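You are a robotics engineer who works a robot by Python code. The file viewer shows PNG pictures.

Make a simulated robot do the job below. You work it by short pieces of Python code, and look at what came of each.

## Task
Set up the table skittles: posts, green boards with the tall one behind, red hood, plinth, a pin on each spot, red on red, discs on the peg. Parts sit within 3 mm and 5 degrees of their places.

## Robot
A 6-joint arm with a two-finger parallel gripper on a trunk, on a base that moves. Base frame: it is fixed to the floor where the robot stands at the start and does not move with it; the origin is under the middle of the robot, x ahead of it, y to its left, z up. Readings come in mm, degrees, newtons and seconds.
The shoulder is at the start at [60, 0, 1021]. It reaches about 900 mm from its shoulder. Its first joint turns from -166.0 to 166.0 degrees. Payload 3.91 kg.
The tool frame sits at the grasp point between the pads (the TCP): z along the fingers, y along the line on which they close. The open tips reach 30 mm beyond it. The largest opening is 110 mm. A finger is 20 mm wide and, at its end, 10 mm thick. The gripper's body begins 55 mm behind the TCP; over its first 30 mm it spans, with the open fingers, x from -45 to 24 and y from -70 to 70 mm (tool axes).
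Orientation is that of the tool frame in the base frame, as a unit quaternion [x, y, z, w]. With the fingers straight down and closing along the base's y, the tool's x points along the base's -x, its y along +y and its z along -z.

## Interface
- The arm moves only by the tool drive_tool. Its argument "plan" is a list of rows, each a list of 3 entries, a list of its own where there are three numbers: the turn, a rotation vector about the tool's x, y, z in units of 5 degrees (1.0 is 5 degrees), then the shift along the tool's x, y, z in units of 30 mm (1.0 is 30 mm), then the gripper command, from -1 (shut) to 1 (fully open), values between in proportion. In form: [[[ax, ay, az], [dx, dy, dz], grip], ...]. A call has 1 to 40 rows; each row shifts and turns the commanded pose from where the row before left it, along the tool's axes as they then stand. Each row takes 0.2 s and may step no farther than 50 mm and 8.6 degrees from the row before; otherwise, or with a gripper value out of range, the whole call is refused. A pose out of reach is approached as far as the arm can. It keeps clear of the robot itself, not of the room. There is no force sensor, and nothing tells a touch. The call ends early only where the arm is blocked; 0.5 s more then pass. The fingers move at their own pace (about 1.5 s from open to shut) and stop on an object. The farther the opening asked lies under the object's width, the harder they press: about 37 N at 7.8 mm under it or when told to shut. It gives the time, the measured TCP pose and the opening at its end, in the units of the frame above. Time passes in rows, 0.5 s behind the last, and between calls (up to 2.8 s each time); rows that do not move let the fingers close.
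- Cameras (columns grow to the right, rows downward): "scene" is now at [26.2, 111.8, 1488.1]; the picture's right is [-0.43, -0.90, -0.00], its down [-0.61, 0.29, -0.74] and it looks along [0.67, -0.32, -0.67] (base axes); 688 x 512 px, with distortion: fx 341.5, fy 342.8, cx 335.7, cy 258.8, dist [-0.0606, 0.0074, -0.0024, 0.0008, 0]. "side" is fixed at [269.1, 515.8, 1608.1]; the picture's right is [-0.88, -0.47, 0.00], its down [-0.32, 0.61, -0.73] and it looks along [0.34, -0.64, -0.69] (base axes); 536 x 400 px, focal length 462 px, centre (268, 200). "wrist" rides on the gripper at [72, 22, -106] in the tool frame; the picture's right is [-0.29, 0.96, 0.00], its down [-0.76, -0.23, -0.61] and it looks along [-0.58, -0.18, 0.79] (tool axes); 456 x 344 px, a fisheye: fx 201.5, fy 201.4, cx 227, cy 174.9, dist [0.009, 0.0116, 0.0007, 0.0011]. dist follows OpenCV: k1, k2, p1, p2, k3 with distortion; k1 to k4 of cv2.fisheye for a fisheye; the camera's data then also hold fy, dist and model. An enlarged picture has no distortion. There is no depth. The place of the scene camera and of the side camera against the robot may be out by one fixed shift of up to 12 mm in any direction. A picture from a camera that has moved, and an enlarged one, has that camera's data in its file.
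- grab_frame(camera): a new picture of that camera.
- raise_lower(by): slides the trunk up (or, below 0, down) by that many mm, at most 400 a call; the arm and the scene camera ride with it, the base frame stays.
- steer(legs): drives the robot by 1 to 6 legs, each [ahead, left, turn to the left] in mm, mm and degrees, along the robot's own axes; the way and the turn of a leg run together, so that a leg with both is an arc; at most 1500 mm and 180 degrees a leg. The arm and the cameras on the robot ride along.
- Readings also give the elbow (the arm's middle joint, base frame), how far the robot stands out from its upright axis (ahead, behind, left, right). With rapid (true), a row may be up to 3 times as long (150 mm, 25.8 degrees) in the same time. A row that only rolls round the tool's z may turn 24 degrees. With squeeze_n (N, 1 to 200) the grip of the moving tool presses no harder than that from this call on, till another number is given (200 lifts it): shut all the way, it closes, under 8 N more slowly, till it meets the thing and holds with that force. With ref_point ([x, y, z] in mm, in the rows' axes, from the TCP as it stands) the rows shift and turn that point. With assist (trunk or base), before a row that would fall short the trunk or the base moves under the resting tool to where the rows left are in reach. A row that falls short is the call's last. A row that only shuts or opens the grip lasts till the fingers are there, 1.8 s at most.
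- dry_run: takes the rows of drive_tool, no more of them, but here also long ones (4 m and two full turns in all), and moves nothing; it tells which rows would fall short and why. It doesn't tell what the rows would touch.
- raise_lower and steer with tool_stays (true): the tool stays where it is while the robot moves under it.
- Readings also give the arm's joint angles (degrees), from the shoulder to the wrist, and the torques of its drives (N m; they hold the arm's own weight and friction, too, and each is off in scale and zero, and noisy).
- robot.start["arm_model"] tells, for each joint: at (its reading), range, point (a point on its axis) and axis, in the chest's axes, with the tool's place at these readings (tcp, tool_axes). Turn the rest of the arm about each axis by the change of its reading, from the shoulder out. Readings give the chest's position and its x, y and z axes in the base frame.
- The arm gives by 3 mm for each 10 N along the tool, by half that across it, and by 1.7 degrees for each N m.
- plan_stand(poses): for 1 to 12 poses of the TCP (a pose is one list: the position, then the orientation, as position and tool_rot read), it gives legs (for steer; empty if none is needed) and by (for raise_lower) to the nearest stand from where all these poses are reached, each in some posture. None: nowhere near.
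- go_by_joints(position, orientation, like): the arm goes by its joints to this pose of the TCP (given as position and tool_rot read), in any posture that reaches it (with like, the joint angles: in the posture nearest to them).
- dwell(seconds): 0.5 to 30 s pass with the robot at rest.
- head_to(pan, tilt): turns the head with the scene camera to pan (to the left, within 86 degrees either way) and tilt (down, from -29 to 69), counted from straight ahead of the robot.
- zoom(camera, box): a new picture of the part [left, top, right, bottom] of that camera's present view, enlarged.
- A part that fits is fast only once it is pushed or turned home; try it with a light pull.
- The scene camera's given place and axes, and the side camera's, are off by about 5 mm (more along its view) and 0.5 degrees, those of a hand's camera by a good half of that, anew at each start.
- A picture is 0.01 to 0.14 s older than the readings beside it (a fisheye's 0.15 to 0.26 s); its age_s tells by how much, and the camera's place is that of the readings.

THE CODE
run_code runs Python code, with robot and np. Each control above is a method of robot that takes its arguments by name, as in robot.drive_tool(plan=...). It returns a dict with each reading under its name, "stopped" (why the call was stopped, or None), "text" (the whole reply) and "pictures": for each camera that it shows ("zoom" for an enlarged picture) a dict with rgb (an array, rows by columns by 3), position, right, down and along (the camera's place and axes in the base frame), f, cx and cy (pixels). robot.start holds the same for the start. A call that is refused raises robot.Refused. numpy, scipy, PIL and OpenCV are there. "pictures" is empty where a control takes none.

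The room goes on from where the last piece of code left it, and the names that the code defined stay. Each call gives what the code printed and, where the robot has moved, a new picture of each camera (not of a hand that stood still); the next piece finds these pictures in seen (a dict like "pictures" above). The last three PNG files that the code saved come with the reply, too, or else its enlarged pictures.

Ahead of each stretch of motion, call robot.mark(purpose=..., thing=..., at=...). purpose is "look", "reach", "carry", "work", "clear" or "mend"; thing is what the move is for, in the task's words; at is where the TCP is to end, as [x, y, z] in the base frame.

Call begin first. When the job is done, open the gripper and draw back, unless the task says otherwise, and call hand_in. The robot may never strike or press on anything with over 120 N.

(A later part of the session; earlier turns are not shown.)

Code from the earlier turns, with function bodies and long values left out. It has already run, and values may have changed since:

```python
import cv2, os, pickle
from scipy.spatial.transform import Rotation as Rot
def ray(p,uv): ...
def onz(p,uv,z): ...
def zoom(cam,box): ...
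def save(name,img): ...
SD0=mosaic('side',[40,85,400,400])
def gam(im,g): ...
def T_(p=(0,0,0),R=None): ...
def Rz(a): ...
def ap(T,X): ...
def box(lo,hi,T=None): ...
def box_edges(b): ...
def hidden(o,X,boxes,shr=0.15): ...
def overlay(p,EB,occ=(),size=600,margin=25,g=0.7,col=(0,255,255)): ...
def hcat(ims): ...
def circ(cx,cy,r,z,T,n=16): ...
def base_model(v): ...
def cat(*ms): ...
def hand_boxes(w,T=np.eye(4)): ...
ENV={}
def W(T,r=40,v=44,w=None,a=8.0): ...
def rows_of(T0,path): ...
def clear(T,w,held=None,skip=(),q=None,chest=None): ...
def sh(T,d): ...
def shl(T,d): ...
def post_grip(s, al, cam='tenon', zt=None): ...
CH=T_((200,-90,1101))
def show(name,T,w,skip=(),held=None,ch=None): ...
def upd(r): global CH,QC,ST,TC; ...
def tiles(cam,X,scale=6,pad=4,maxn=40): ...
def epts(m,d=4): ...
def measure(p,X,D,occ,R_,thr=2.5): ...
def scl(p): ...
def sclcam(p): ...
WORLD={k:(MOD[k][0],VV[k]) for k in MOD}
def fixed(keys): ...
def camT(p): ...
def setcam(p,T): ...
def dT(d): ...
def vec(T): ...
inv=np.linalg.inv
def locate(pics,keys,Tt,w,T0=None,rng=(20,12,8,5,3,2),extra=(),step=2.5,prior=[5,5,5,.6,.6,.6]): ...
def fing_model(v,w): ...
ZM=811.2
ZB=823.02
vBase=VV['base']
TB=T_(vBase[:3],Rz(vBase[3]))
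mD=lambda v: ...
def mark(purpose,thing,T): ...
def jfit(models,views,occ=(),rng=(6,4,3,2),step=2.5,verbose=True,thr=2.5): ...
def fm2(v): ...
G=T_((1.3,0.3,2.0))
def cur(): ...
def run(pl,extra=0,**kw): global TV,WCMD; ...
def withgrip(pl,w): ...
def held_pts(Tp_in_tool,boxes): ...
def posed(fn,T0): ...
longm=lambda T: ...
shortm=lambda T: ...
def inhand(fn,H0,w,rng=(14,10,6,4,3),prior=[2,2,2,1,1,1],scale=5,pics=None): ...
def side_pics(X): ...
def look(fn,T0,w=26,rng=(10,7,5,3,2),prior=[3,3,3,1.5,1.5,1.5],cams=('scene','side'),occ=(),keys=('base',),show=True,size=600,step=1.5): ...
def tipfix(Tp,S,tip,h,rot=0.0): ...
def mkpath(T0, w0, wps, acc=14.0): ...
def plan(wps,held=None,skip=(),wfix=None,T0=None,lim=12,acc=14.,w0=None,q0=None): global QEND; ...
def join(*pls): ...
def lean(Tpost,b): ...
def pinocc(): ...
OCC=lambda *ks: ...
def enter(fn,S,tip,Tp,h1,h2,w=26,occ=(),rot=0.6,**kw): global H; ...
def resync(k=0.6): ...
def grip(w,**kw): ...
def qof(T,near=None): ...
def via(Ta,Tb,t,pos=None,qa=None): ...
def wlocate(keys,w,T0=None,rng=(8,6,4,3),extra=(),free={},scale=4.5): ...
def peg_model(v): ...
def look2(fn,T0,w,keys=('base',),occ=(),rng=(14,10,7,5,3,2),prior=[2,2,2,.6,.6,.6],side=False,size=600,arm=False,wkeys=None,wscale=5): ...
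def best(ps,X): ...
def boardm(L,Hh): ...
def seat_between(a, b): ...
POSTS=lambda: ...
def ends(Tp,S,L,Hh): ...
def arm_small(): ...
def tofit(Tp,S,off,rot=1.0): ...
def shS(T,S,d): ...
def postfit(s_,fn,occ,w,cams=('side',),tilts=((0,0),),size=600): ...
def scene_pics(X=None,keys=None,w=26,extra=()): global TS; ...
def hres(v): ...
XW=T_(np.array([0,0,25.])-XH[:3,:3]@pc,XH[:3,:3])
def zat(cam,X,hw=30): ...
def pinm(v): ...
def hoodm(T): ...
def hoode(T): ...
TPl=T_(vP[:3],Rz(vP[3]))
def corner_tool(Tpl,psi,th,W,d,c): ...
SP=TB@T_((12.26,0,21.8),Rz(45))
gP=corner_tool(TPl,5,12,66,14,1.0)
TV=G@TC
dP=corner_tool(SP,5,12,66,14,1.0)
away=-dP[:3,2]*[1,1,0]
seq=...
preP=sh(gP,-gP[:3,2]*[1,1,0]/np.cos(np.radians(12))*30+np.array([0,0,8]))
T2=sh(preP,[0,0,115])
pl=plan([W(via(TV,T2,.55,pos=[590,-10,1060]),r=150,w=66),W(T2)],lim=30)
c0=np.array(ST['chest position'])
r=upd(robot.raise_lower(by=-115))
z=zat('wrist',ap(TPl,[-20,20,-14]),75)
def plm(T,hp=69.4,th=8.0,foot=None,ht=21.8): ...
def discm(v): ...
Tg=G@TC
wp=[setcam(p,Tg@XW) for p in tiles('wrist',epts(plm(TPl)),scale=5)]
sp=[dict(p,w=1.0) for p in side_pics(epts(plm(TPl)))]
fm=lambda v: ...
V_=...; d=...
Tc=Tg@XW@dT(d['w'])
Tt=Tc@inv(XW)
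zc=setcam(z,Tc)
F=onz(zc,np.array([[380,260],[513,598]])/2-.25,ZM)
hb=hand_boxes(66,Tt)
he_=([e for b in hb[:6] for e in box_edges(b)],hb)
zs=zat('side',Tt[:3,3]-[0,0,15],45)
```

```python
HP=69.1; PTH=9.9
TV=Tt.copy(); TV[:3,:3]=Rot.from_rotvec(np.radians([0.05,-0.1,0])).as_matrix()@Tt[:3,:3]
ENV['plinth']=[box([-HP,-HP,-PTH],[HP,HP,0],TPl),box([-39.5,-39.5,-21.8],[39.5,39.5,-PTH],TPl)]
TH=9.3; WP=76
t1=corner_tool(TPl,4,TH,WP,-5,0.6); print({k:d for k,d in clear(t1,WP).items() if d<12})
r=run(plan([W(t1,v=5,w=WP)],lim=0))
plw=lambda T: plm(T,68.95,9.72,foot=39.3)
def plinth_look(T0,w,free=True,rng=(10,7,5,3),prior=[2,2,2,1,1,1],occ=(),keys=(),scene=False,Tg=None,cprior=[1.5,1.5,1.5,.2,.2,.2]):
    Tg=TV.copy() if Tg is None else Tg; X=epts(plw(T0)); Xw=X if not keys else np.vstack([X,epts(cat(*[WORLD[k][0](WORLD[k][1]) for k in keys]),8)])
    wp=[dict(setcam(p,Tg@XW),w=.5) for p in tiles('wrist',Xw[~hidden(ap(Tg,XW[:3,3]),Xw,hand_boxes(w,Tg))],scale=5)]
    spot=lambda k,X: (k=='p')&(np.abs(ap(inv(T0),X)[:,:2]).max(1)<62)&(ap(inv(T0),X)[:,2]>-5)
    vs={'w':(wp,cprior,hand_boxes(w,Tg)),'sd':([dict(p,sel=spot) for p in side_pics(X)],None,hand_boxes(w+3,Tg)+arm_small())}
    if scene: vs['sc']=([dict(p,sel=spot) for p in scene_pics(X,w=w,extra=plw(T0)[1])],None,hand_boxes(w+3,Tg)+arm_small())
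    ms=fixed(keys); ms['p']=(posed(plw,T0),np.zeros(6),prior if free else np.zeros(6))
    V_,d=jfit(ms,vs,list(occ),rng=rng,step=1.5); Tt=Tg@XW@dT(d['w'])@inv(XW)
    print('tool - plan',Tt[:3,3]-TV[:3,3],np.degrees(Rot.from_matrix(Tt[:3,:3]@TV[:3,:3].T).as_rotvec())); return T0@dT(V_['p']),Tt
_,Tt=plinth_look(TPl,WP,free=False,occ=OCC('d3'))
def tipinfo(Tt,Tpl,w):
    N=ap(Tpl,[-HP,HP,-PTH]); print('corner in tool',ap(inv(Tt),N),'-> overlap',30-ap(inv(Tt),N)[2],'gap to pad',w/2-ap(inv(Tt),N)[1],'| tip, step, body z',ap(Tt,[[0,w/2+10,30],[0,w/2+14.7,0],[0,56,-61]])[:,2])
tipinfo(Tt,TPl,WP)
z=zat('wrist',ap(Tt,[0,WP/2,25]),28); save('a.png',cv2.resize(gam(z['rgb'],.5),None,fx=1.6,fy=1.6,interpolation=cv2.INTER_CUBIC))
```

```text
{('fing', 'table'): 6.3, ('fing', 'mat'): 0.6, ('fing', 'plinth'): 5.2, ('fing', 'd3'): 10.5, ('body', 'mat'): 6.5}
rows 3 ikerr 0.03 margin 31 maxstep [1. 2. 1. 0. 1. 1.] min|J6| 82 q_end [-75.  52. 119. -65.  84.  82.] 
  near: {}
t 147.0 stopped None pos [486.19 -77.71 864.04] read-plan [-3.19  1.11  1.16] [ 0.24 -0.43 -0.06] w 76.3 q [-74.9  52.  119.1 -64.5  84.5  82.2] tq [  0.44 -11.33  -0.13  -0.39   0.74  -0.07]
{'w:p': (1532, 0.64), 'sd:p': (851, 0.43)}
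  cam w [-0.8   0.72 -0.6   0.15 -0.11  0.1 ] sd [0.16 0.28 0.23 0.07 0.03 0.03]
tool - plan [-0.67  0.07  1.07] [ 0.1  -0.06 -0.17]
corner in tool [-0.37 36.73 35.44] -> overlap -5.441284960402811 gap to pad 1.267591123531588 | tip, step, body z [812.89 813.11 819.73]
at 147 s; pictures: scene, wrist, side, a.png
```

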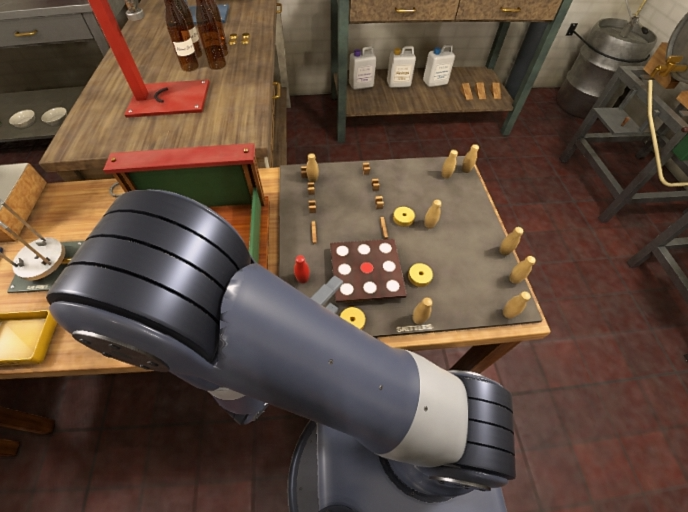

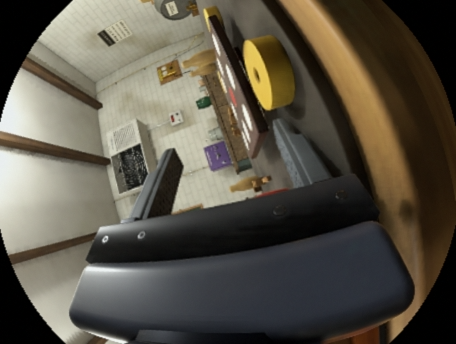

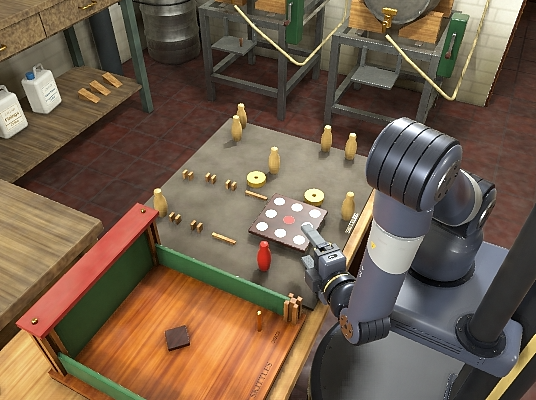

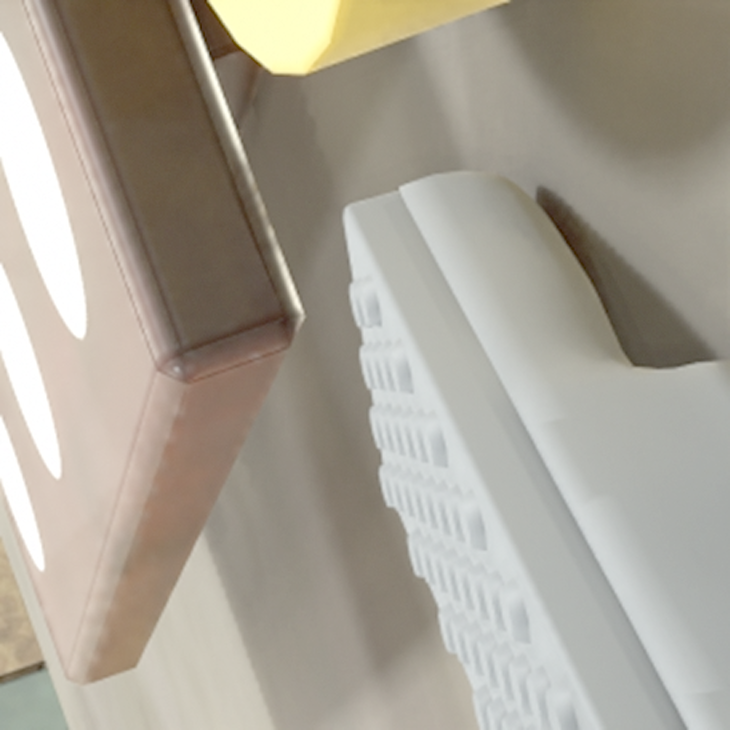

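```python
TV[:3,3]=Tt[:3,3]; u=TV[:3,2]*[1,1,0]; u/=np.linalg.norm(u)
ta=sh(TV,u*3+[0,0,-2.1]); tb=sh(ta,u*19.5)
r=run(plan([W(ta,v=3,r=.5),W(tb,v=5)],lim=0))
Tpl,Tt=plinth_look(TPl,WP,prior=[2,2,.3,.7,.7,1],occ=OCC('d3'),cprior=[1,1,1,.15,.15,.15]); print('plinth moved',vec(inv(TPl)@Tpl)); tipinfo(Tt,Tpl,WP)
z=zat('wrist',ap(Tt,[0,WP/2,20]),28); save('a.png',hcat([gam(z['rgb'],.5),gam(zat('side',ap(Tt,[0,WP/2,20]),22)['rgb'],.6)]))
```

```text
rows 7 ikerr 0.01 margin 30 maxstep [1. 0. 0. 1. 0. 0.] min|J6| 83 q_end [-71.  52. 121. -69.  83.  83.] 
  near: {('fing', 'mat'): (-0.4, 1), ('fing', 'plinth'): (-0.1, 6)}
t 148.6 stopped None pos [502.93 -91.9  863.01] read-plan [-3.23  1.7   1.19] [ 0.24  0.12 -0.21] w 75.4 q [-71.1  51.8 120.4 -68.2  83.2  83. ] tq [ 2.52 -9.97  0.96 -0.48  0.24  0.09]
{'w:p': (1377, 0.78), 'sd:p': (797, 0.12)}
  p [ 2.86 -2.94 -0.02  0.03  0.1  -0.11] sd [0.09 0.21 0.23 0.04 0.05 0.03]
  cam w [-0.84 -0.81  1.2   0.09  0.07  0.42] sd [0.29 0.37 0.31 0.08 0.06 0.05]
tool - plan [ 1.11 -1.25  0.33] [ 0.43  0.07 -0.05]
plinth moved [ 2.86 -2.94 -0.02  0.03  0.1  -0.11]
corner in tool [-0.28 38.03 15.53] -> overlap 14.467884227690433 gap to pad -0.029660639936878397 | tip, step, body z [811.   811.38 818.33]
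at 149 s; pictures: scene, wrist, side, a.png
```

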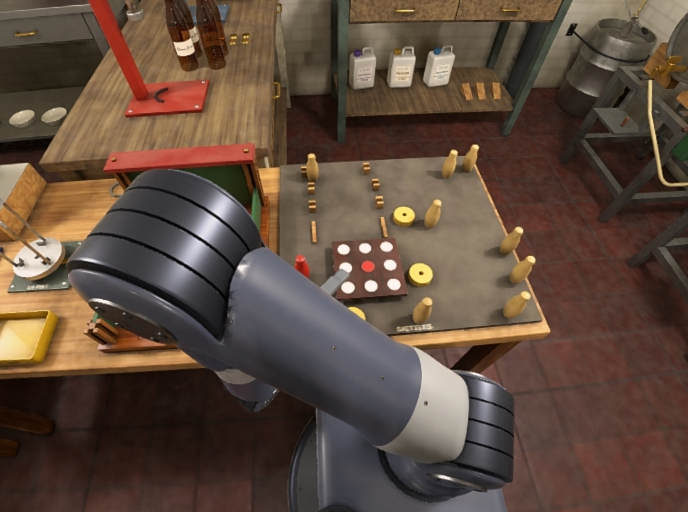

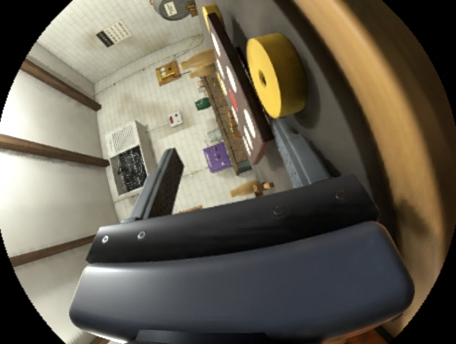

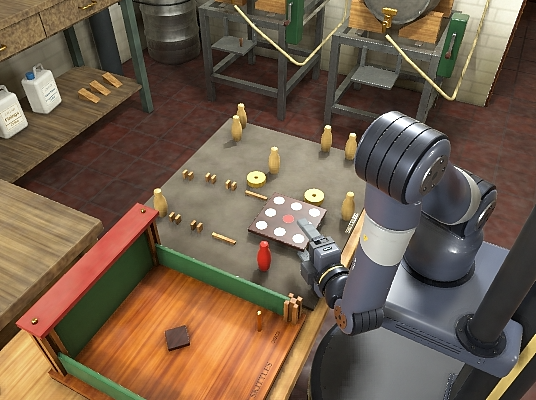

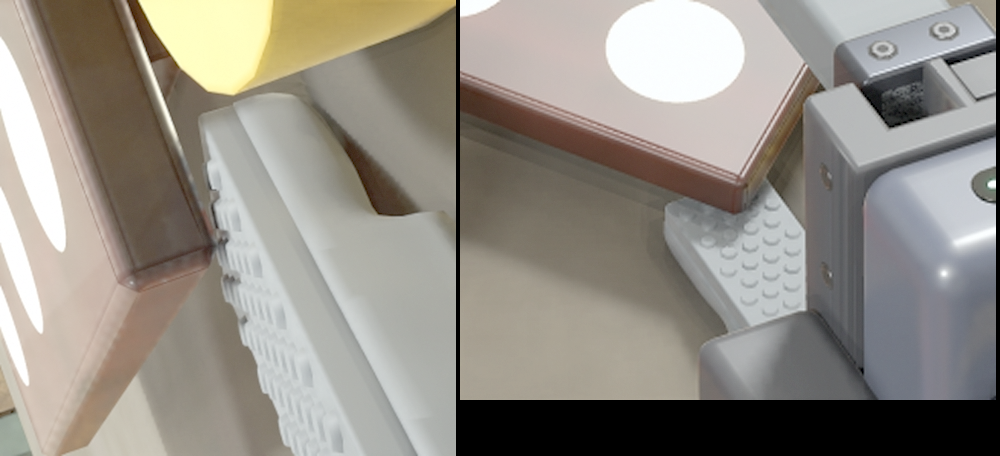

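```python
TPl1=Tpl.copy(); Hflat=inv(Tt)@Tpl
r=grip(0)
# expected: plate flat between the pads, corner where it was along the finger
def plinth_in_tool(zc,xc,psi):
    R=np.c_[[0,0,0],[0,0,0],[0,-1,0]].astype(float); a=np.radians(45-psi); R[:,0]=[-np.sin(a),0,np.cos(a)]; R[:,1]=np.cross(R[:,2],R[:,0])
    return T_(np.array([xc,0,zc])-R@np.array([-HP,HP,-PTH/2]),R)
print(Hflat[:3,:3],plinth_in_tool(15.5,-.3,4)[:3,:3])
Tpl,Tt=plinth_look(TV@plinth_in_tool(15.5,-.3,4),10,prior=[3,3,3,2,2,2],rng=(24,16,10,7,5,3),occ=OCC('d3'),cprior=[.8,.8,.8,.15,.15,.15]); H=inv(Tt)@Tpl
print('vs flat',vec(inv(plinth_in_tool(15.5,-.3,4))@H)); tipinfo(Tt,Tpl,10); print('tilt',np.degrees(np.arccos(Tpl[2,2])),'foot corners z',ap(Tpl,[[39.4,-39.4,-21.8],[39.4,39.4,-21.8],[-39.4,-39.4,-21.8],[-39.4,39.4,-21.8]])[:,2]-ZM)
save('a.png',hcat([overlay(setcam(zoom('wrist',[130,0,330,200]),Tt@XW),plw(Tpl),hand_boxes(10,Tt),size=800,g=.5),overlay(zat('side',Tpl[:3,3],55),plw(Tpl),size=700)]))
```

```text
t 150.0 stopped None pos [502.93 -91.9  863.01] read-plan [-0.03 -0.    0.29] [ 0.05  0.13 -0.27] w 9.8 q [-70.5  52.5 120.4 -68.8  83.1  83.3] tq [ -0.18 -12.18   1.06  -0.39   0.98  -0.01]
[[-0.66 -0.76 -0.01]
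 [-0.12  0.11 -0.99]
 [ 0.75 -0.65 -0.17]] [[-0.66 -0.75  0.  ]
 [ 0.   -0.   -1.  ]
 [ 0.75 -0.66  0.  ]]
{'w:p': (887, 0.33), 'sd:p': (283, 0.1)}
  p [ 3.89 -3.11 -4.24  1.32  1.51 -0.2 ] sd [0.22 0.47 0.39 0.06 0.07 0.07]
  cam w [ 0.71  0.09  0.23 -0.02  0.    0.09] sd [0.41 0.56 0.41 0.11 0.08 0.07]
tool - plan [ 0.28  0.34 -0.64] [ 0.09 -0.01  0.02]
vs flat [ 3.47 -3.43 -3.5   1.23  1.52 -0.23]
corner in tool [-0.38  5.12 20.12] -> overlap 9.88407557906703 gap to pad -0.12316526304107356 | tip, step, body z [842.7  842.94 817.03]
tilt 11.3098312940459 foot corners z [ 1.17 11.28 12.86 22.97]
at 150 s; pictures: scene, wrist, side, a.png
```

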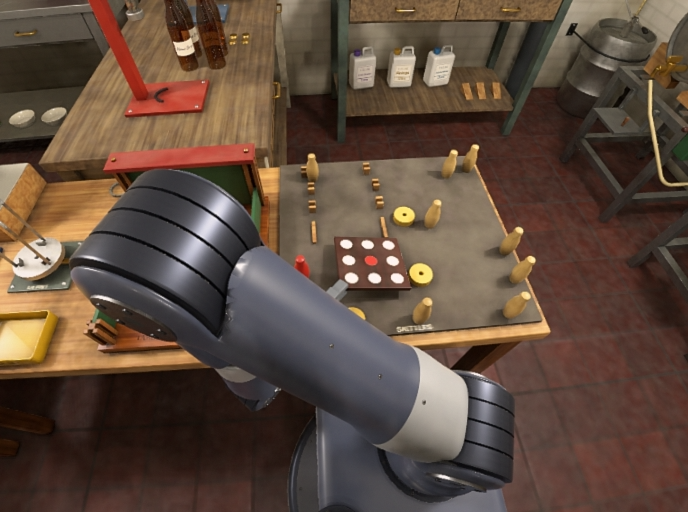

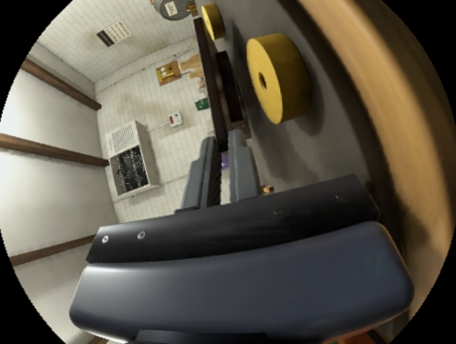

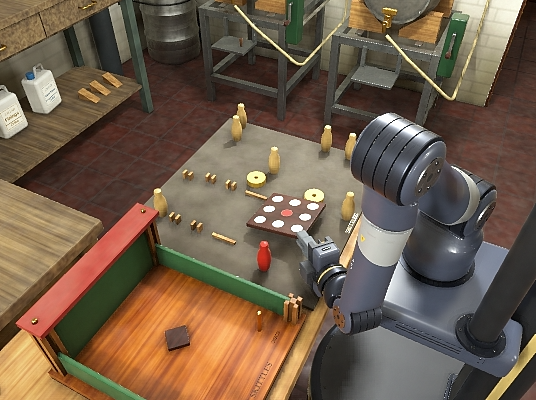

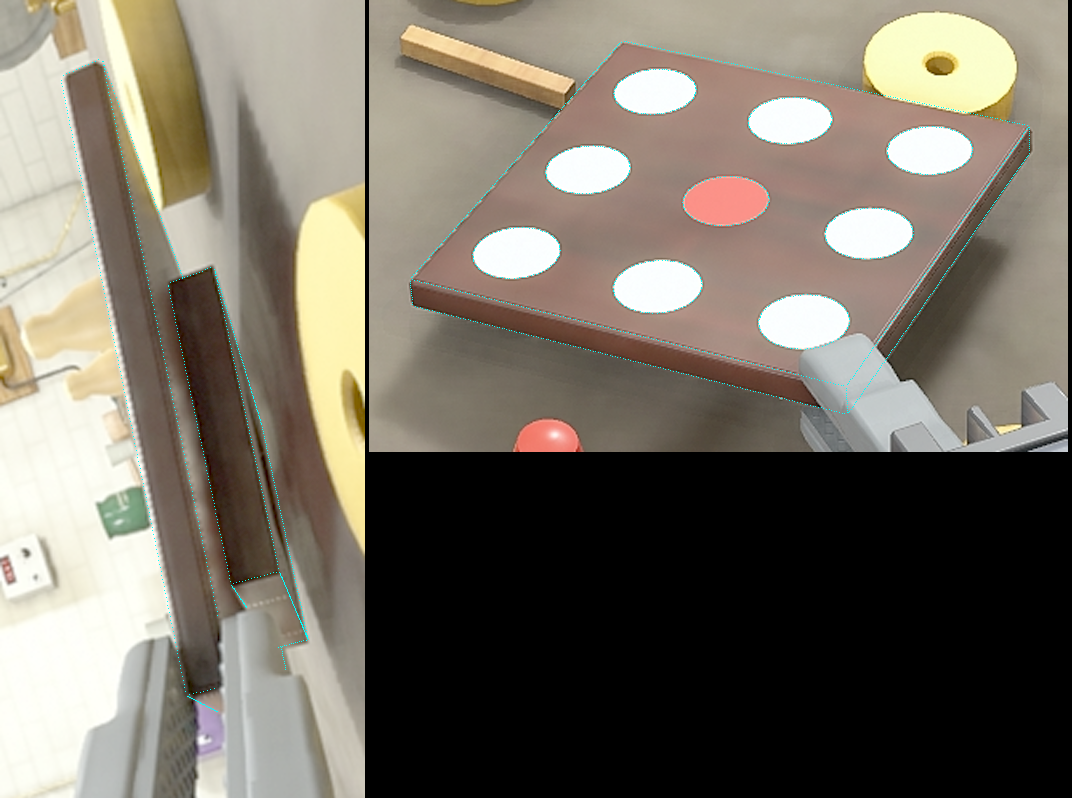

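```python
mark('carry','plinth',SP@inv(H)); H0=H.copy(); t0=ST['time']
r=run(plan([W(sh(TV,[0,0,12]),v=6)],wfix=10,lim=0))
Tpl,Tt=plinth_look(TV@H,10,prior=[2,2,2,1,1,1],rng=(16,10,7,5,3),occ=OCC('d3'),cprior=[.8,.8,.8,.15,.15,.15]); H=inv(Tt)@Tpl
print('slip',vec(inv(H0)@H)); tipinfo(Tt,Tpl,10); print('tilt',np.degrees(np.arccos(Tpl[2,2])),'foot corners z',ap(Tpl,[[39.4,-39.4,-21.8],[39.4,39.4,-21.8],[-39.4,-39.4,-21.8],[-39.4,39.4,-21.8]])[:,2]-ZM)
z=setcam(zoom('wrist',[185,45,275,135]),Tt@XW); z2=setcam(zoom('wrist',[195,105,255,165]),Tt@XW)
save('a.png',hcat([cv2.resize(gam(x['rgb'],.4),None,fx=2,fy=2,interpolation=cv2.INTER_CUBIC) for x in(z,z2)]))
```

```text
rows 3 ikerr 0.02 margin 31 maxstep [0. 1. 1. 0. 0. 1.] min|J6| 83 q_end [-71.  50. 121. -69.  84.  82.] 
  near: {}
t 151.1 stopped None pos [502.93 -91.9  875.01] read-plan [-1.13  0.7   0.29] [ 0.05  0.13 -0.27] w 9.8 q [-70.6  49.7 121.1 -68.4  83.8  81.3] tq [ -0.85 -11.12   0.15  -0.37   1.16   0.  ]
{'w:p': (902, 0.3), 'sd:p': (421, 0.09)}
  p [ 0.17 -0.24 -0.69  0.08  0.04  0.01] sd [0.21 0.4  0.31 0.05 0.05 0.05]
  cam w [ 0.28 -0.18  0.07  0.04  0.05  0.14] sd [0.37 0.53 0.39 0.11 0.06 0.06]
tool - plan [ 0.08 -0.13 -0.46] [ 0.14  0.05 -0.01]
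slip [ 0.02 -0.04  0.01 -0.06 -0.    0.01]
corner in tool [-0.34  5.19 20.16] -> overlap 9.842277510721658 gap to pad -0.18530421143714193 | tip, step, body z [854.84 855.12 829.3 ]
tilt 11.345056346654783 foot corners z [13.17 23.26 24.93 35.03]
at 151 s; pictures: scene, wrist, side, a.png
```

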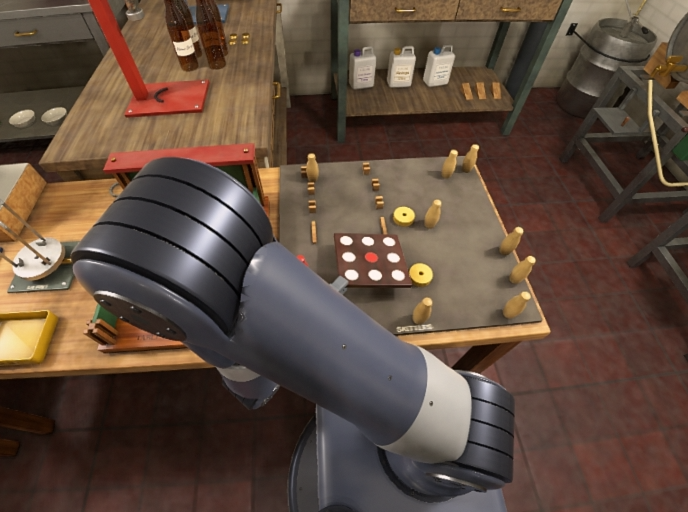

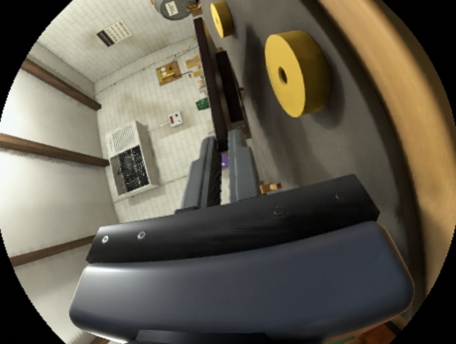

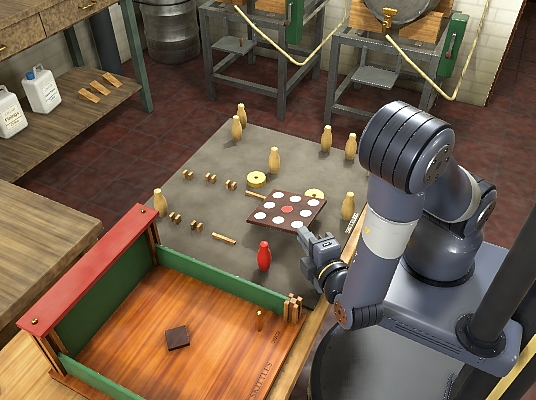

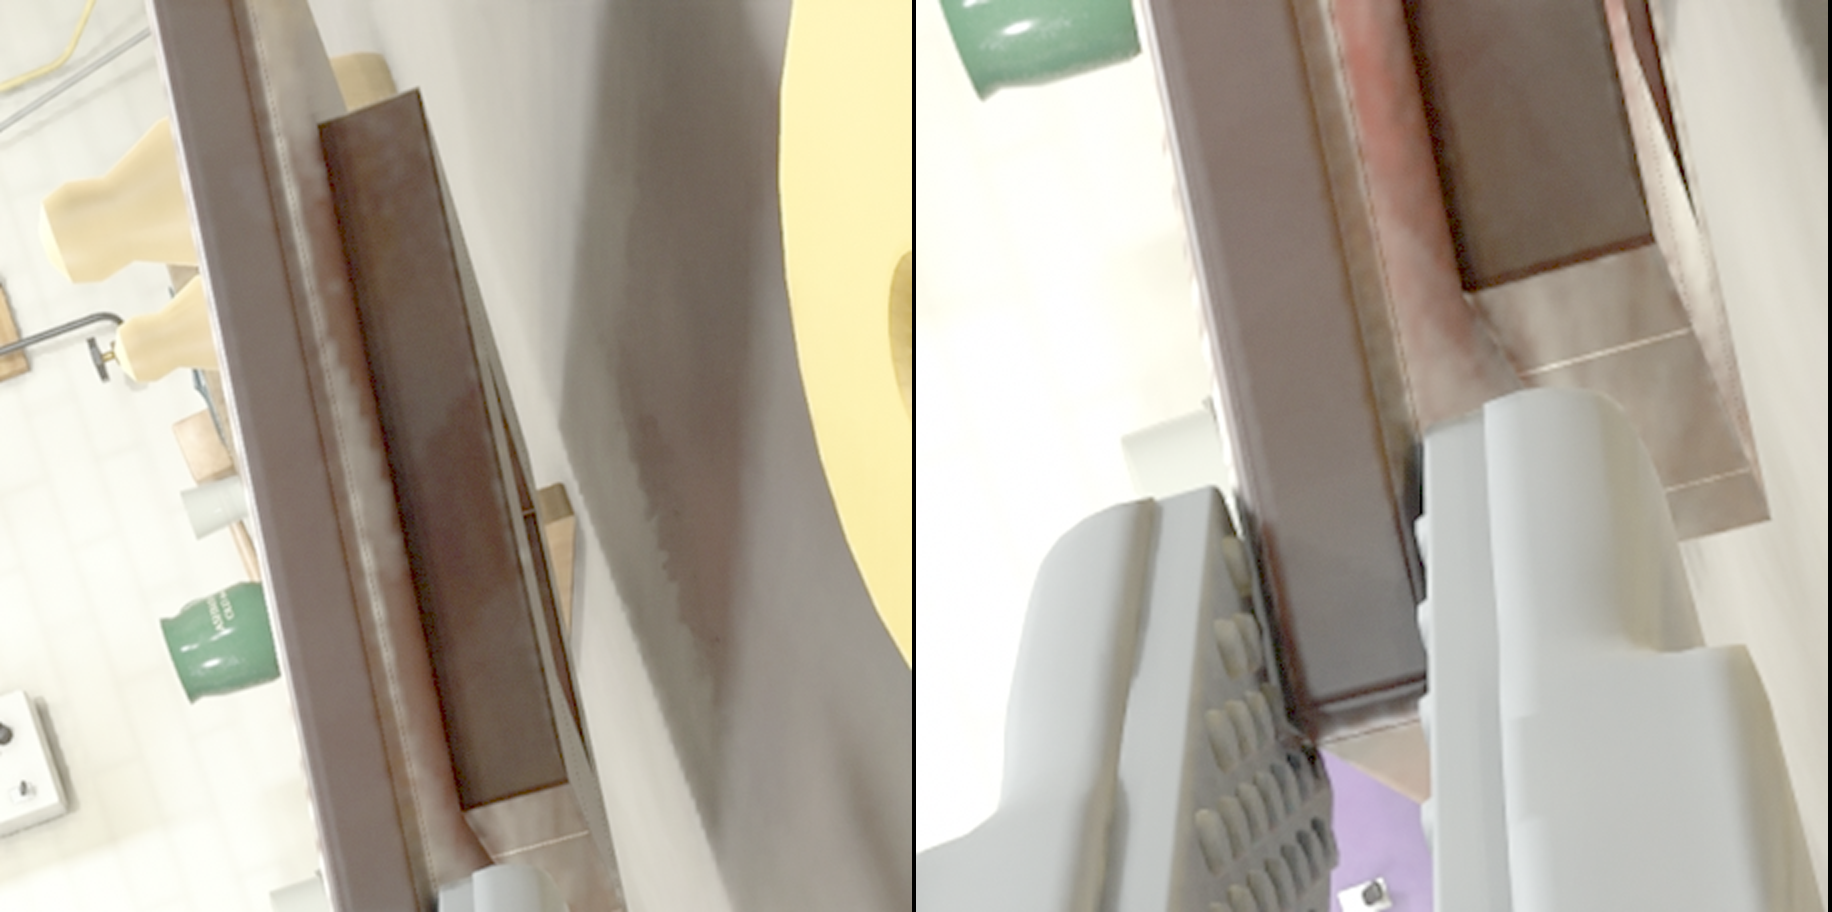

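```python
def onplane(p,uv,T,ax,val):
    d=ray(p,uv)@T[:3,:3]; o=ap(inv(T),p['position']); return o+d*((val-o[ax])/d[:,ax])[:,None]
print(onplane(z2,(np.array([[1653,243],[1690,329],[1748,468],[1770,518]])-[916,0])/2-.25,Tpl,1,39.3))
ENV.pop('plinth',None); hp=held_pts(H,plw(np.eye(4))[1])
def tilted(phi,du=0,dz=0,dv=0):
    """plinth over its seat, tipped by phi about the far corner of its foot"""
    piv=ap(SP,[39.3,-39.3,-21.8]); u=TB[:3,0]; v=TB[:3,1]
    return T_(piv+u*du+v*dv+[0,0,dz])@T_(R=Rot.from_rotvec(v*np.radians(phi)).as_matrix())@T_(-piv)@SP
TV[:3,3]=Tt[:3,3]
d1=tilted(11.5,2.5,13)@inv(H); print(d1[:3,2],d1[:3,0],{k:d for k,d in clear(tilted(11.5,0,0)@inv(H),10,hp).items() if d<15})
m1=sh(TV,[0,0,92]); m2=sh(d1,[0,0,78])
pl=plan([W(m1,r=35,v=22),W(m2,r=35,v=28,a=4),W(d1,v=14)],held=hp,wfix=10,lim=25,acc=6)
```

```text
[[-36.04  39.3  -21.49]
 [-16.44  39.3  -21.51]
 [ 25.97  39.3  -21.39]
 [ 46.09  39.3  -21.43]]
[ 0.98  0.11 -0.17] [ 0.1  -0.99 -0.02] {('body', 'base'): 4.2, ('held', 'base'): -0.0, ('held', 'boss'): -2.9}
rows 23 ikerr 0.05 margin 25 maxstep [2. 4. 2. 3. 2. 4.] min|J6| 73 q_end [-81.  53.  98. -99.  74.  62.] 
  near: {('body', 'table'): (24.1, 0), ('body', 'mat'): (18.4, 0), ('cam', 'chest'): (24.5, 0), ('held', 'table'): (20.8, 0), ('held', 'mat'): (15.1, 0), ('held', 'd2'): (18.9, 0), ('held', 'battens'): (16.5, 0), ('held', 'base'): (13.0, 22), ('held', 'boss'): (9.4, 22), ('body', 'base'): (17.2, 22)}
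at 151 s; pictures: none, as the robot has not moved
```

```python
print(robot.dry_run(plan=rows_of(pl[0],pl[1]+[(tilted(11.5)@inv(H),0)]))['text'])
r=run(pl); H0=H.copy(); REG=['base','hood','b1','b2','b3']
def prep(Tpl):
    f=ap(inv(TB),ap(Tpl,[[39.3,-39.3,-21.8],[39.3,39.3,-21.8],[-39.3,-39.3,-21.8],[-39.3,39.3,-21.8]])); n=ap(inv(TB),ap(SP,[39.3,-39.3,-21.8]))
    print('  far foot corner vs seat',f[0]-n,'side corners z',f[1:3,2],'near z',f[3,2].round(2),'yaw %.2f'%(np.degrees(np.arctan2(*(f[0]-f[3])[1::-1]))),'centre',ap(inv(SP),Tpl[:3,3])); return f[0]-n
Tpl,Tt=plinth_look(TV@H,10,prior=[3,3,3,.5,.5,.7],rng=(20,14,10,7,5,3),occ=POSTS()+OCC('peg'),keys=('base','b1','b2'),cprior=[2,2,2,.3,.3,.3]); H=inv(Tt)@Tpl
print('slip',vec(inv(H0)@H)); e=prep(Tpl)
save('a.png',hcat([overlay(setcam(zoom('wrist',[130,0,330,200]),Tt@XW),cat(plw(Tpl),base_model(vBase)),hand_boxes(10,Tt),size=800,g=.5),overlay(zat('side',Tpl[:3,3],65),plw(Tpl),size=700)]))
```

```text
every row is in reach
t 156.8 stopped None pos [519.89 197.1  886.69] read-plan [-1.59  2.9   1.11] [-0.17 -0.13 -0.22] w 9.8 q [-80.9  53.1  97.4 -98.2  74.6  61.4] tq [  0.28 -15.    -2.72  -1.09   1.02  -0.07]
{'w:base': (654, 0.53), 'w:b2': (196, 0.54), 'w:p': (1162, 0.73), 'w:b1': (385, 0.25), 'sd:p': (961, 0.18)}
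  p [ 0.45 -0.78  0.08 -0.18 -0.31 -0.04] sd [0.02 0.04 0.05 0.03 0.03 0.02]
  cam w [ 0.51  0.82  0.87  0.25  0.03 -0.03] sd [0.15 0.16 0.12 0.04 0.03 0.02]
tool - plan [ 0.35  0.91 -0.4 ] [-0.08  0.07 -0.22]
slip [-0.17 -0.75  0.55 -0.2  -0.39  0.2 ]
  far foot corner vs seat [ 3.56 -0.24 13.21] side corners z [24.05 23.88] near z 34.72 yaw -0.04 centre [ 6.08 -6.41 23.55]
at 157 s; pictures: scene, wrist, side, a.png
```

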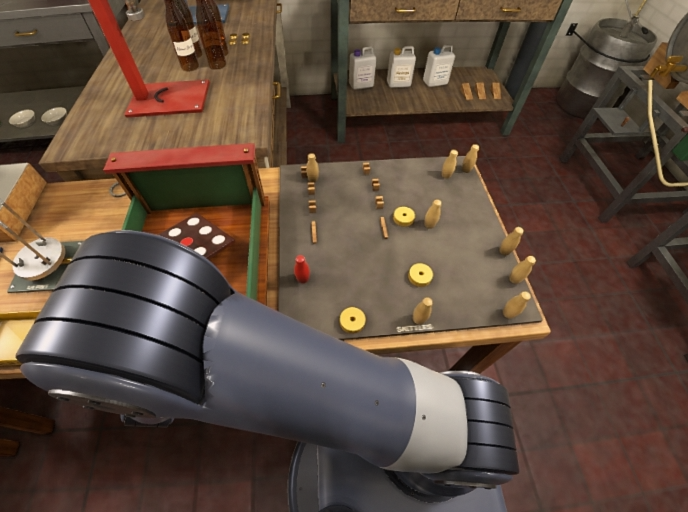

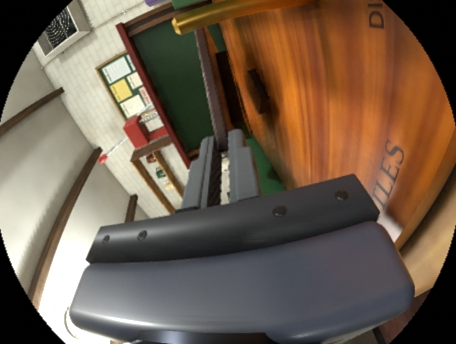

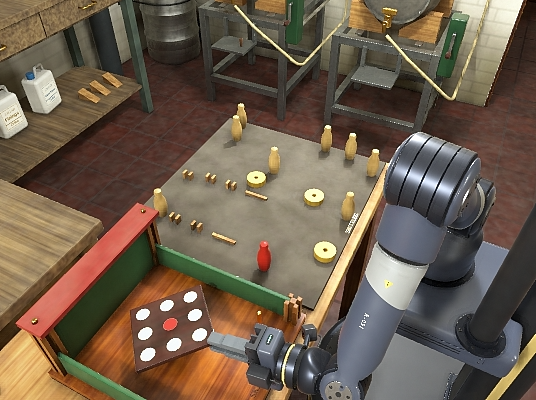

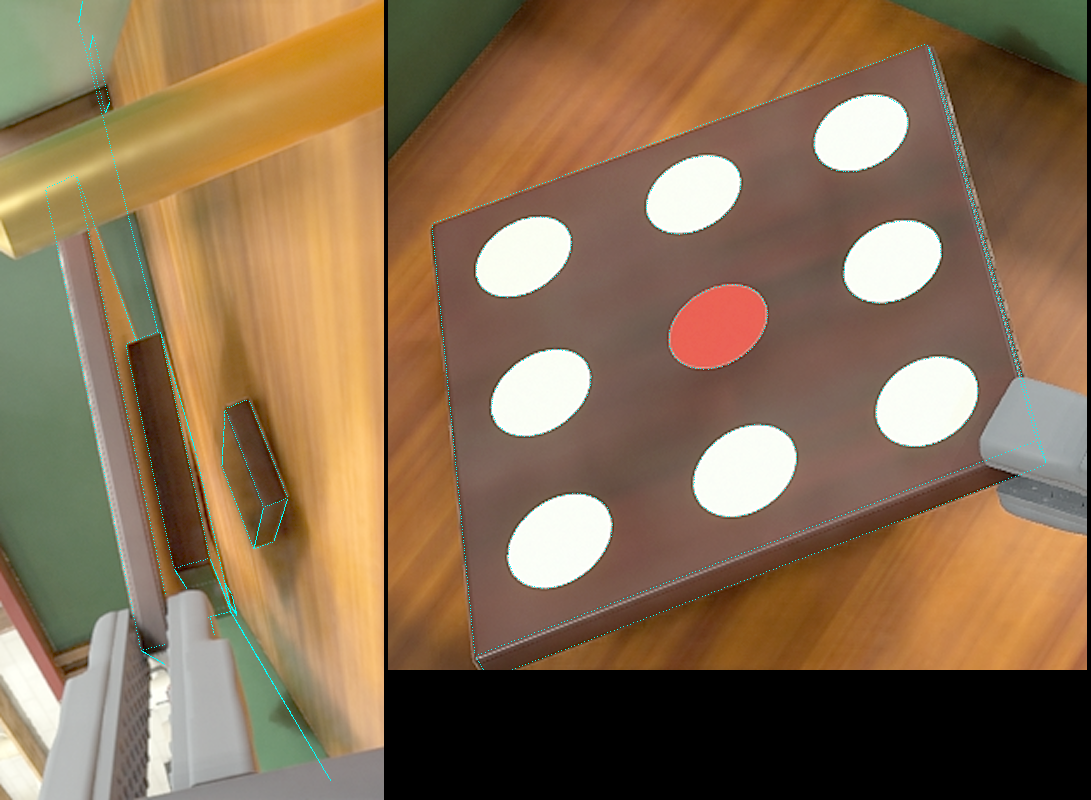

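```python
u=TB[:3,0]; v=TB[:3,1]
def goal(du,dz): return sh(TV,u*(du-e[0])+v*(-e[1])+np.array([0,0,dz-e[2]]))
r=run(plan([W(goal(1.5,2.0),v=5,r=1),W(goal(-0.6,0.3),v=2)],wfix=10,lim=0))
Tpl,Tt=plinth_look(TV@H,10,prior=[2,2,2,.5,.5,.7],rng=(12,8,5,3),occ=POSTS()+OCC('peg'),keys=('base','b1','b2'),cprior=[1.5,1.5,1.5,.3,.3,.3]); H=inv(Tt)@Tpl
e=prep(Tpl); tipinfo(Tt,Tpl,10); print('tip z at 73:',ap(Tt,[0,46.5,30])[2]-ZB)
save('a.png',gam(setcam(zoom('wrist',[185,35,285,135]),Tt@XW)['rgb'],.45))
```

```text
rows 6 ikerr 0.04 margin 40 maxstep [0. 1. 1. 1. 0. 1.] min|J6| 74 q_end [-81.  55.  98. -99.  75.  64.] 
  near: {}
t 158.3 stopped None pos [515.72 197.2  873.78] read-plan [-1.32  1.5   1.22] [-0.17 -0.13 -0.22] w 9.8 q [-81.4  55.1  97.  -98.2  75.   63. ] tq [ -0.31 -15.27  -1.98  -1.06   1.01   0.01]
{'w:base': (460, 0.72), 'w:b2': (322, 0.32), 'w:p': (1131, 0.41), 'w:b1': (205, 0.14), 'sd:p': (864, 0.15)}
  p [ 1.26 -0.37 -0.26  0.04  0.15 -0.28] sd [0.02 0.04 0.04 0.03 0.03 0.02]
  cam w [ 1.1   0.21  2.08  0.41 -0.24 -0.21] sd [0.14 0.14 0.11 0.03 0.03 0.02]
tool - plan [ 1.86  1.02 -0.63] [-0.07 -0.19 -0.48]
  far foot corner vs seat [0.09 0.16 0.32] side corners z [11.17 11.1 ] near z 21.94 yaw -0.08 centre [ 3.97 -3.65 10.71]
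corner in tool [ 0.29  5.17 19.72] -> overlap 10.283836504114163 gap to pad -0.17154491353096546 | tip, step, body z [853.47 853.71 827.84]
tip z at 73: -0.6298722807443937
at 158 s; pictures: scene, wrist, side, a.png
```

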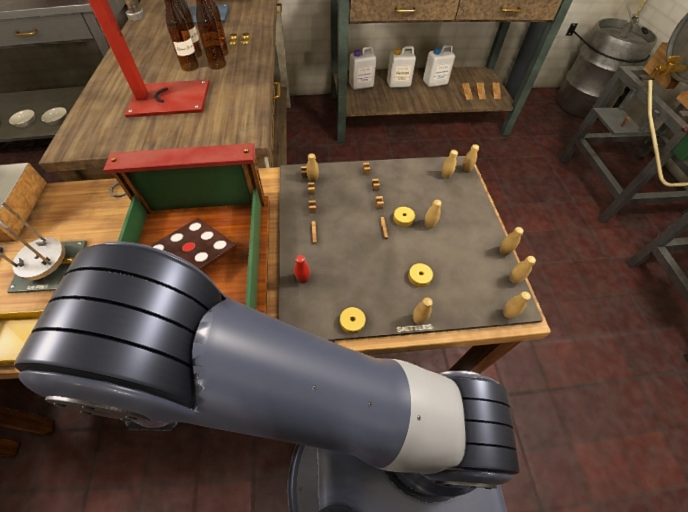

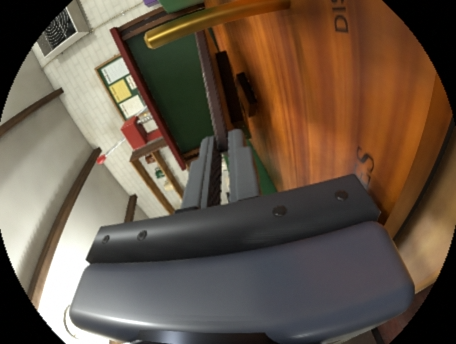

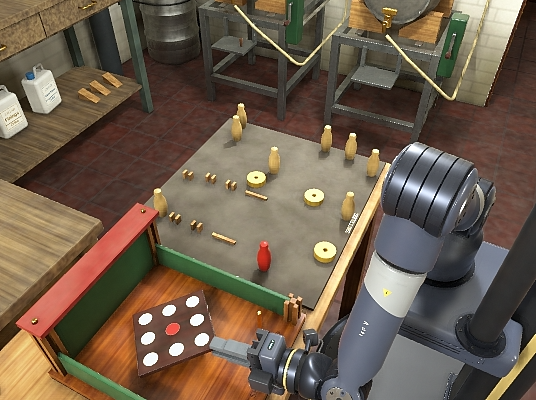

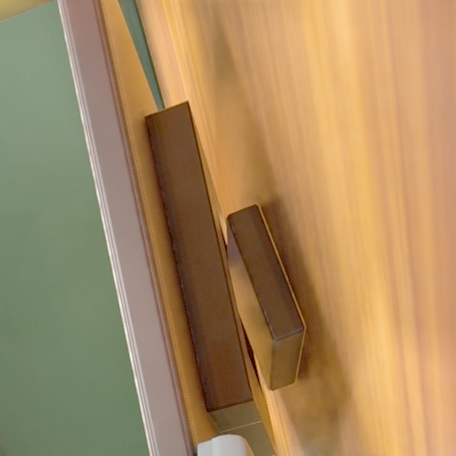

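```python
import inspect
print(H, e, u, v)
tipinfo(sh(TV,[1.9,1.0,-0.6]),Tpl,10); prep(Tpl); print(ST['gripper_width'])
```

```text
[[ -0.66  -0.75  -0.     6.79]
 [  0.02  -0.02  -1.    -1.64]
 [  0.75  -0.66   0.03 117.49]
 [  0.     0.     0.     1.  ]] [0.09 0.16 0.32] [1.   0.03 0.  ] [-0.03  1.    0.  ]
corner in tool [ 0.44  5.15 19.7 ] -> overlap 10.30125563594953 gap to pad -0.14576894970150533 | tip, step, body z [853.41 853.76 828.09]
  far foot corner vs seat [0.09 0.16 0.32] side corners z [11.17 11.1 ] near z 21.94 yaw -0.08 centre [ 3.97 -3.65 10.71]
9.8
at 158 s; pictures: none, as the robot has not moved
```

```python
from PIL import Image
ims=[robot.grab_frame(camera=c)['pictures'][c]['rgb'] for c in ('scene','side','wrist')]
for c,im in zip(('scene','side','wrist'),ims): Image.fromarray(im).resize((im.shape[1]*2,im.shape[0]*2),Image.LANCZOS).save(c+'_now.png')
```

```text
at 158 s; pictures: scene_now.png, side_now.png, wrist_now.png
```

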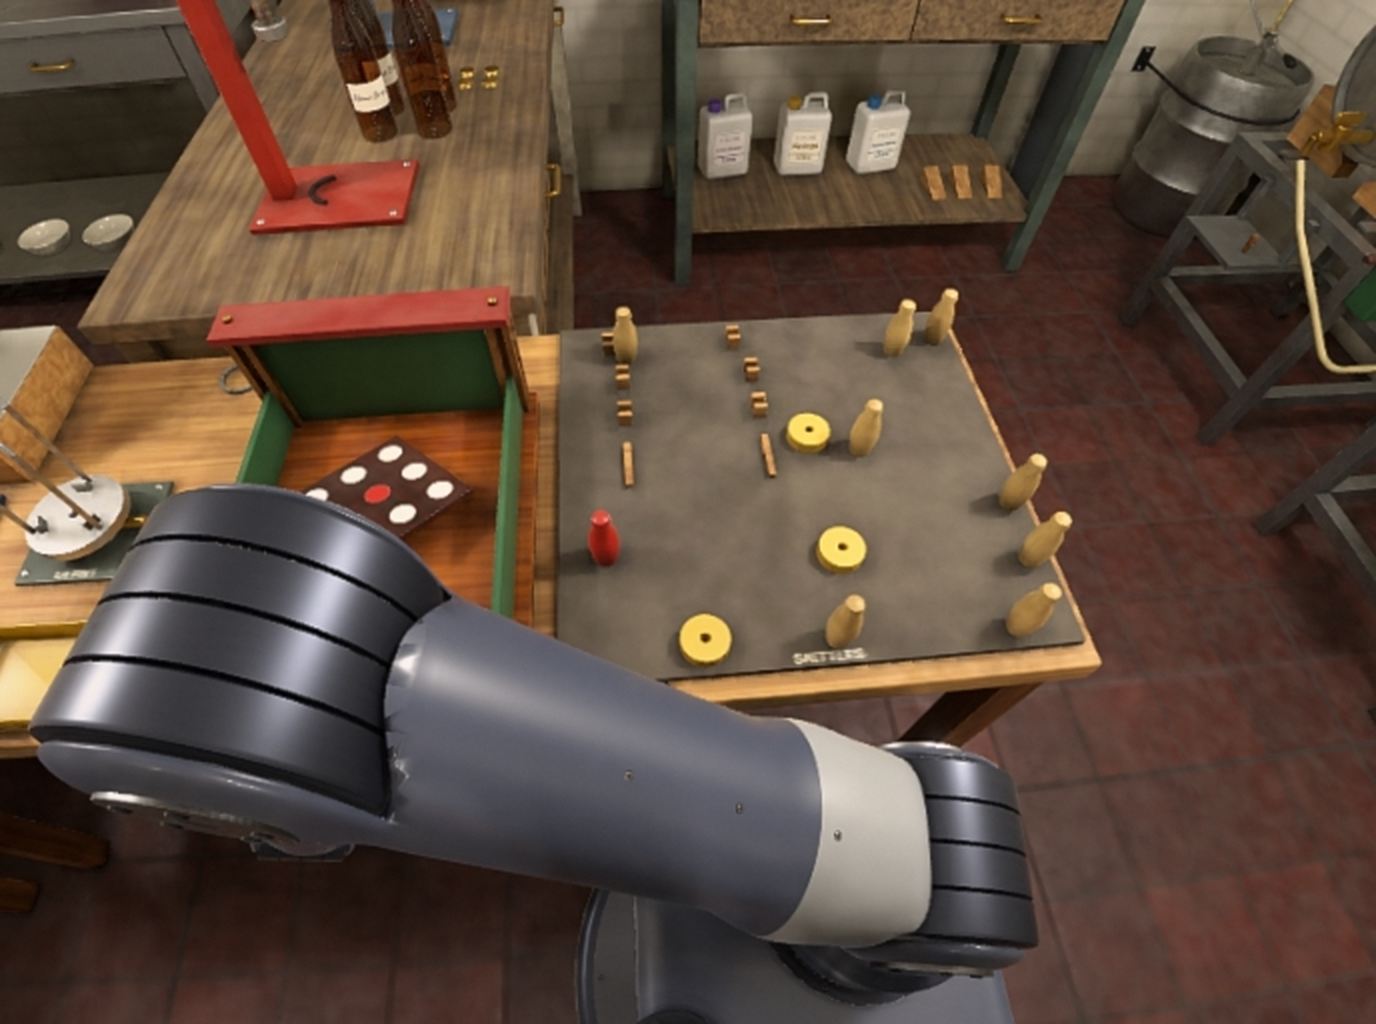

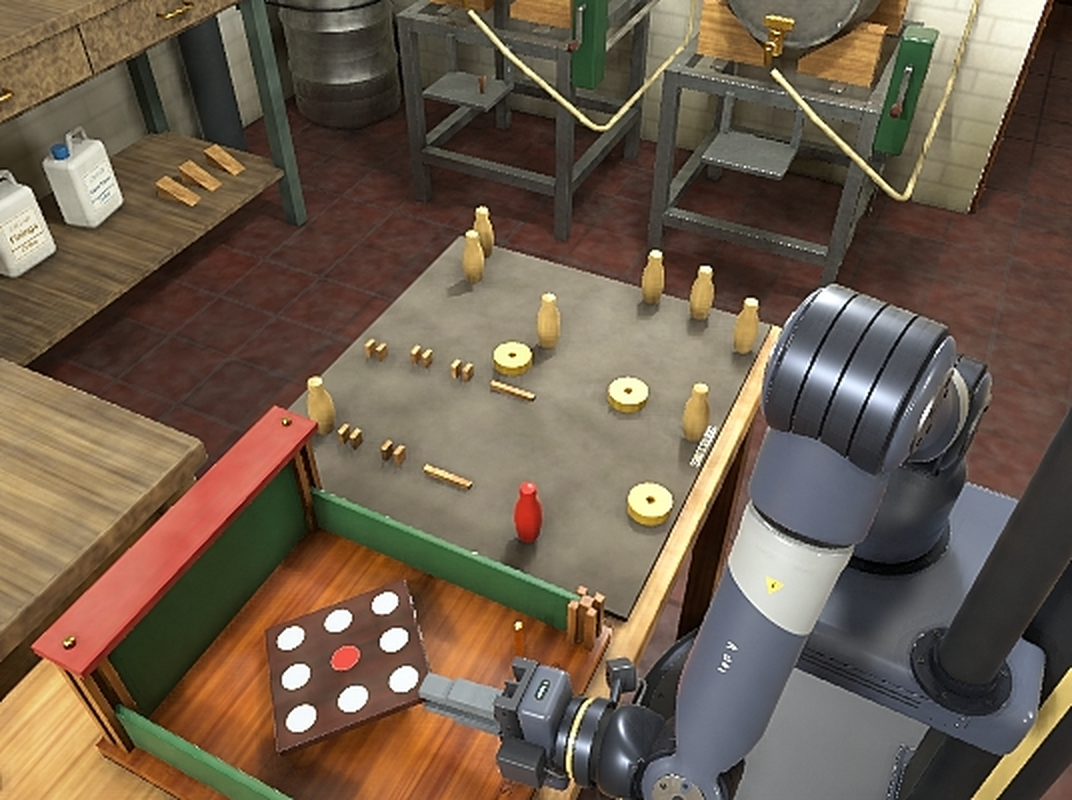

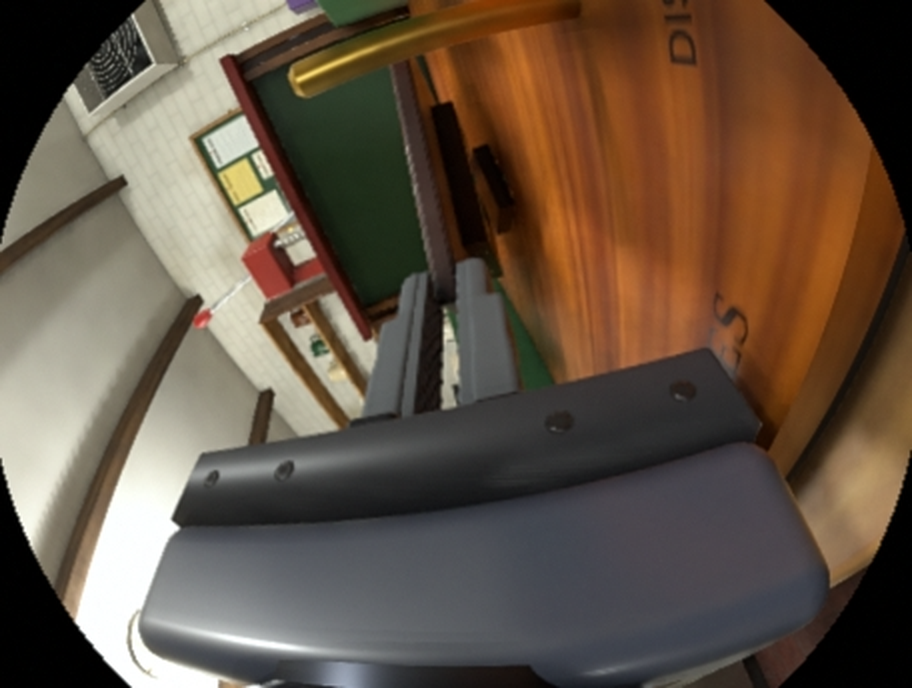

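```python
print(ENV['boss'], inv(TB)@ENV['boss'][0][0])
Tpl2,Tt=plinth_look(Tpl,10,keys=('base','b1','b2'),occ=POSTS()+OCC('peg'))
prep(Tpl2); tipinfo(Tt,Tpl2,10); tipinfo(Tt,SP,72)
pz=zat('wrist',ap(SP,[0,0,-15]),40); save('z.png',gam(pz['rgb'],0.5))
```

```text
[(array([[  0.68,  -0.73,   0.  , 628.48],
       [  0.73,   0.68,   0.  , 202.43],
       [  0.  ,   0.  ,   1.  , 827.77],
       [  0.  ,   0.  ,   0.  ,   1.  ]]), array([20.  , 20.  ,  4.75]))] [[ 0.71 -0.71  0.   12.26]
 [ 0.71  0.71  0.    0.  ]
 [ 0.    0.    1.    4.75]
 [ 0.    0.    0.    1.  ]]
{'w:base': (457, 0.64), 'w:b2': (322, 0.34), 'w:p': (1116, 0.41), 'w:b1': (211, 0.14), 'sd:p': (865, 0.15)}
  p [ 0.01 -0.03 -0.02 -0.02  0.01  0.  ] sd [0.02 0.04 0.04 0.03 0.03 0.02]
  cam w [ 1.09  0.14  2.03  0.4  -0.24 -0.21] sd [0.14 0.14 0.11 0.03 0.03 0.02]
tool - plan [ 1.85  0.96 -0.65] [-0.08 -0.19 -0.46]
  far foot corner vs seat [0.12 0.15 0.3 ] side corners z [11.13 11.09] near z 21.91 yaw -0.08 centre [ 3.98 -3.68 10.69]
corner in tool [ 0.26  5.19 19.76] -> overlap 10.244656099112149 gap to pad -0.1879352361419251 | tip, step, body z [853.45 853.69 827.81]
corner in tool [ 0.71 35.53 19.33] -> overlap 10.6739386015347 gap to pad 0.46765308491535507 | tip, step, body z [822.86 823.11 827.81]
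at 158 s; pictures: z.png
```

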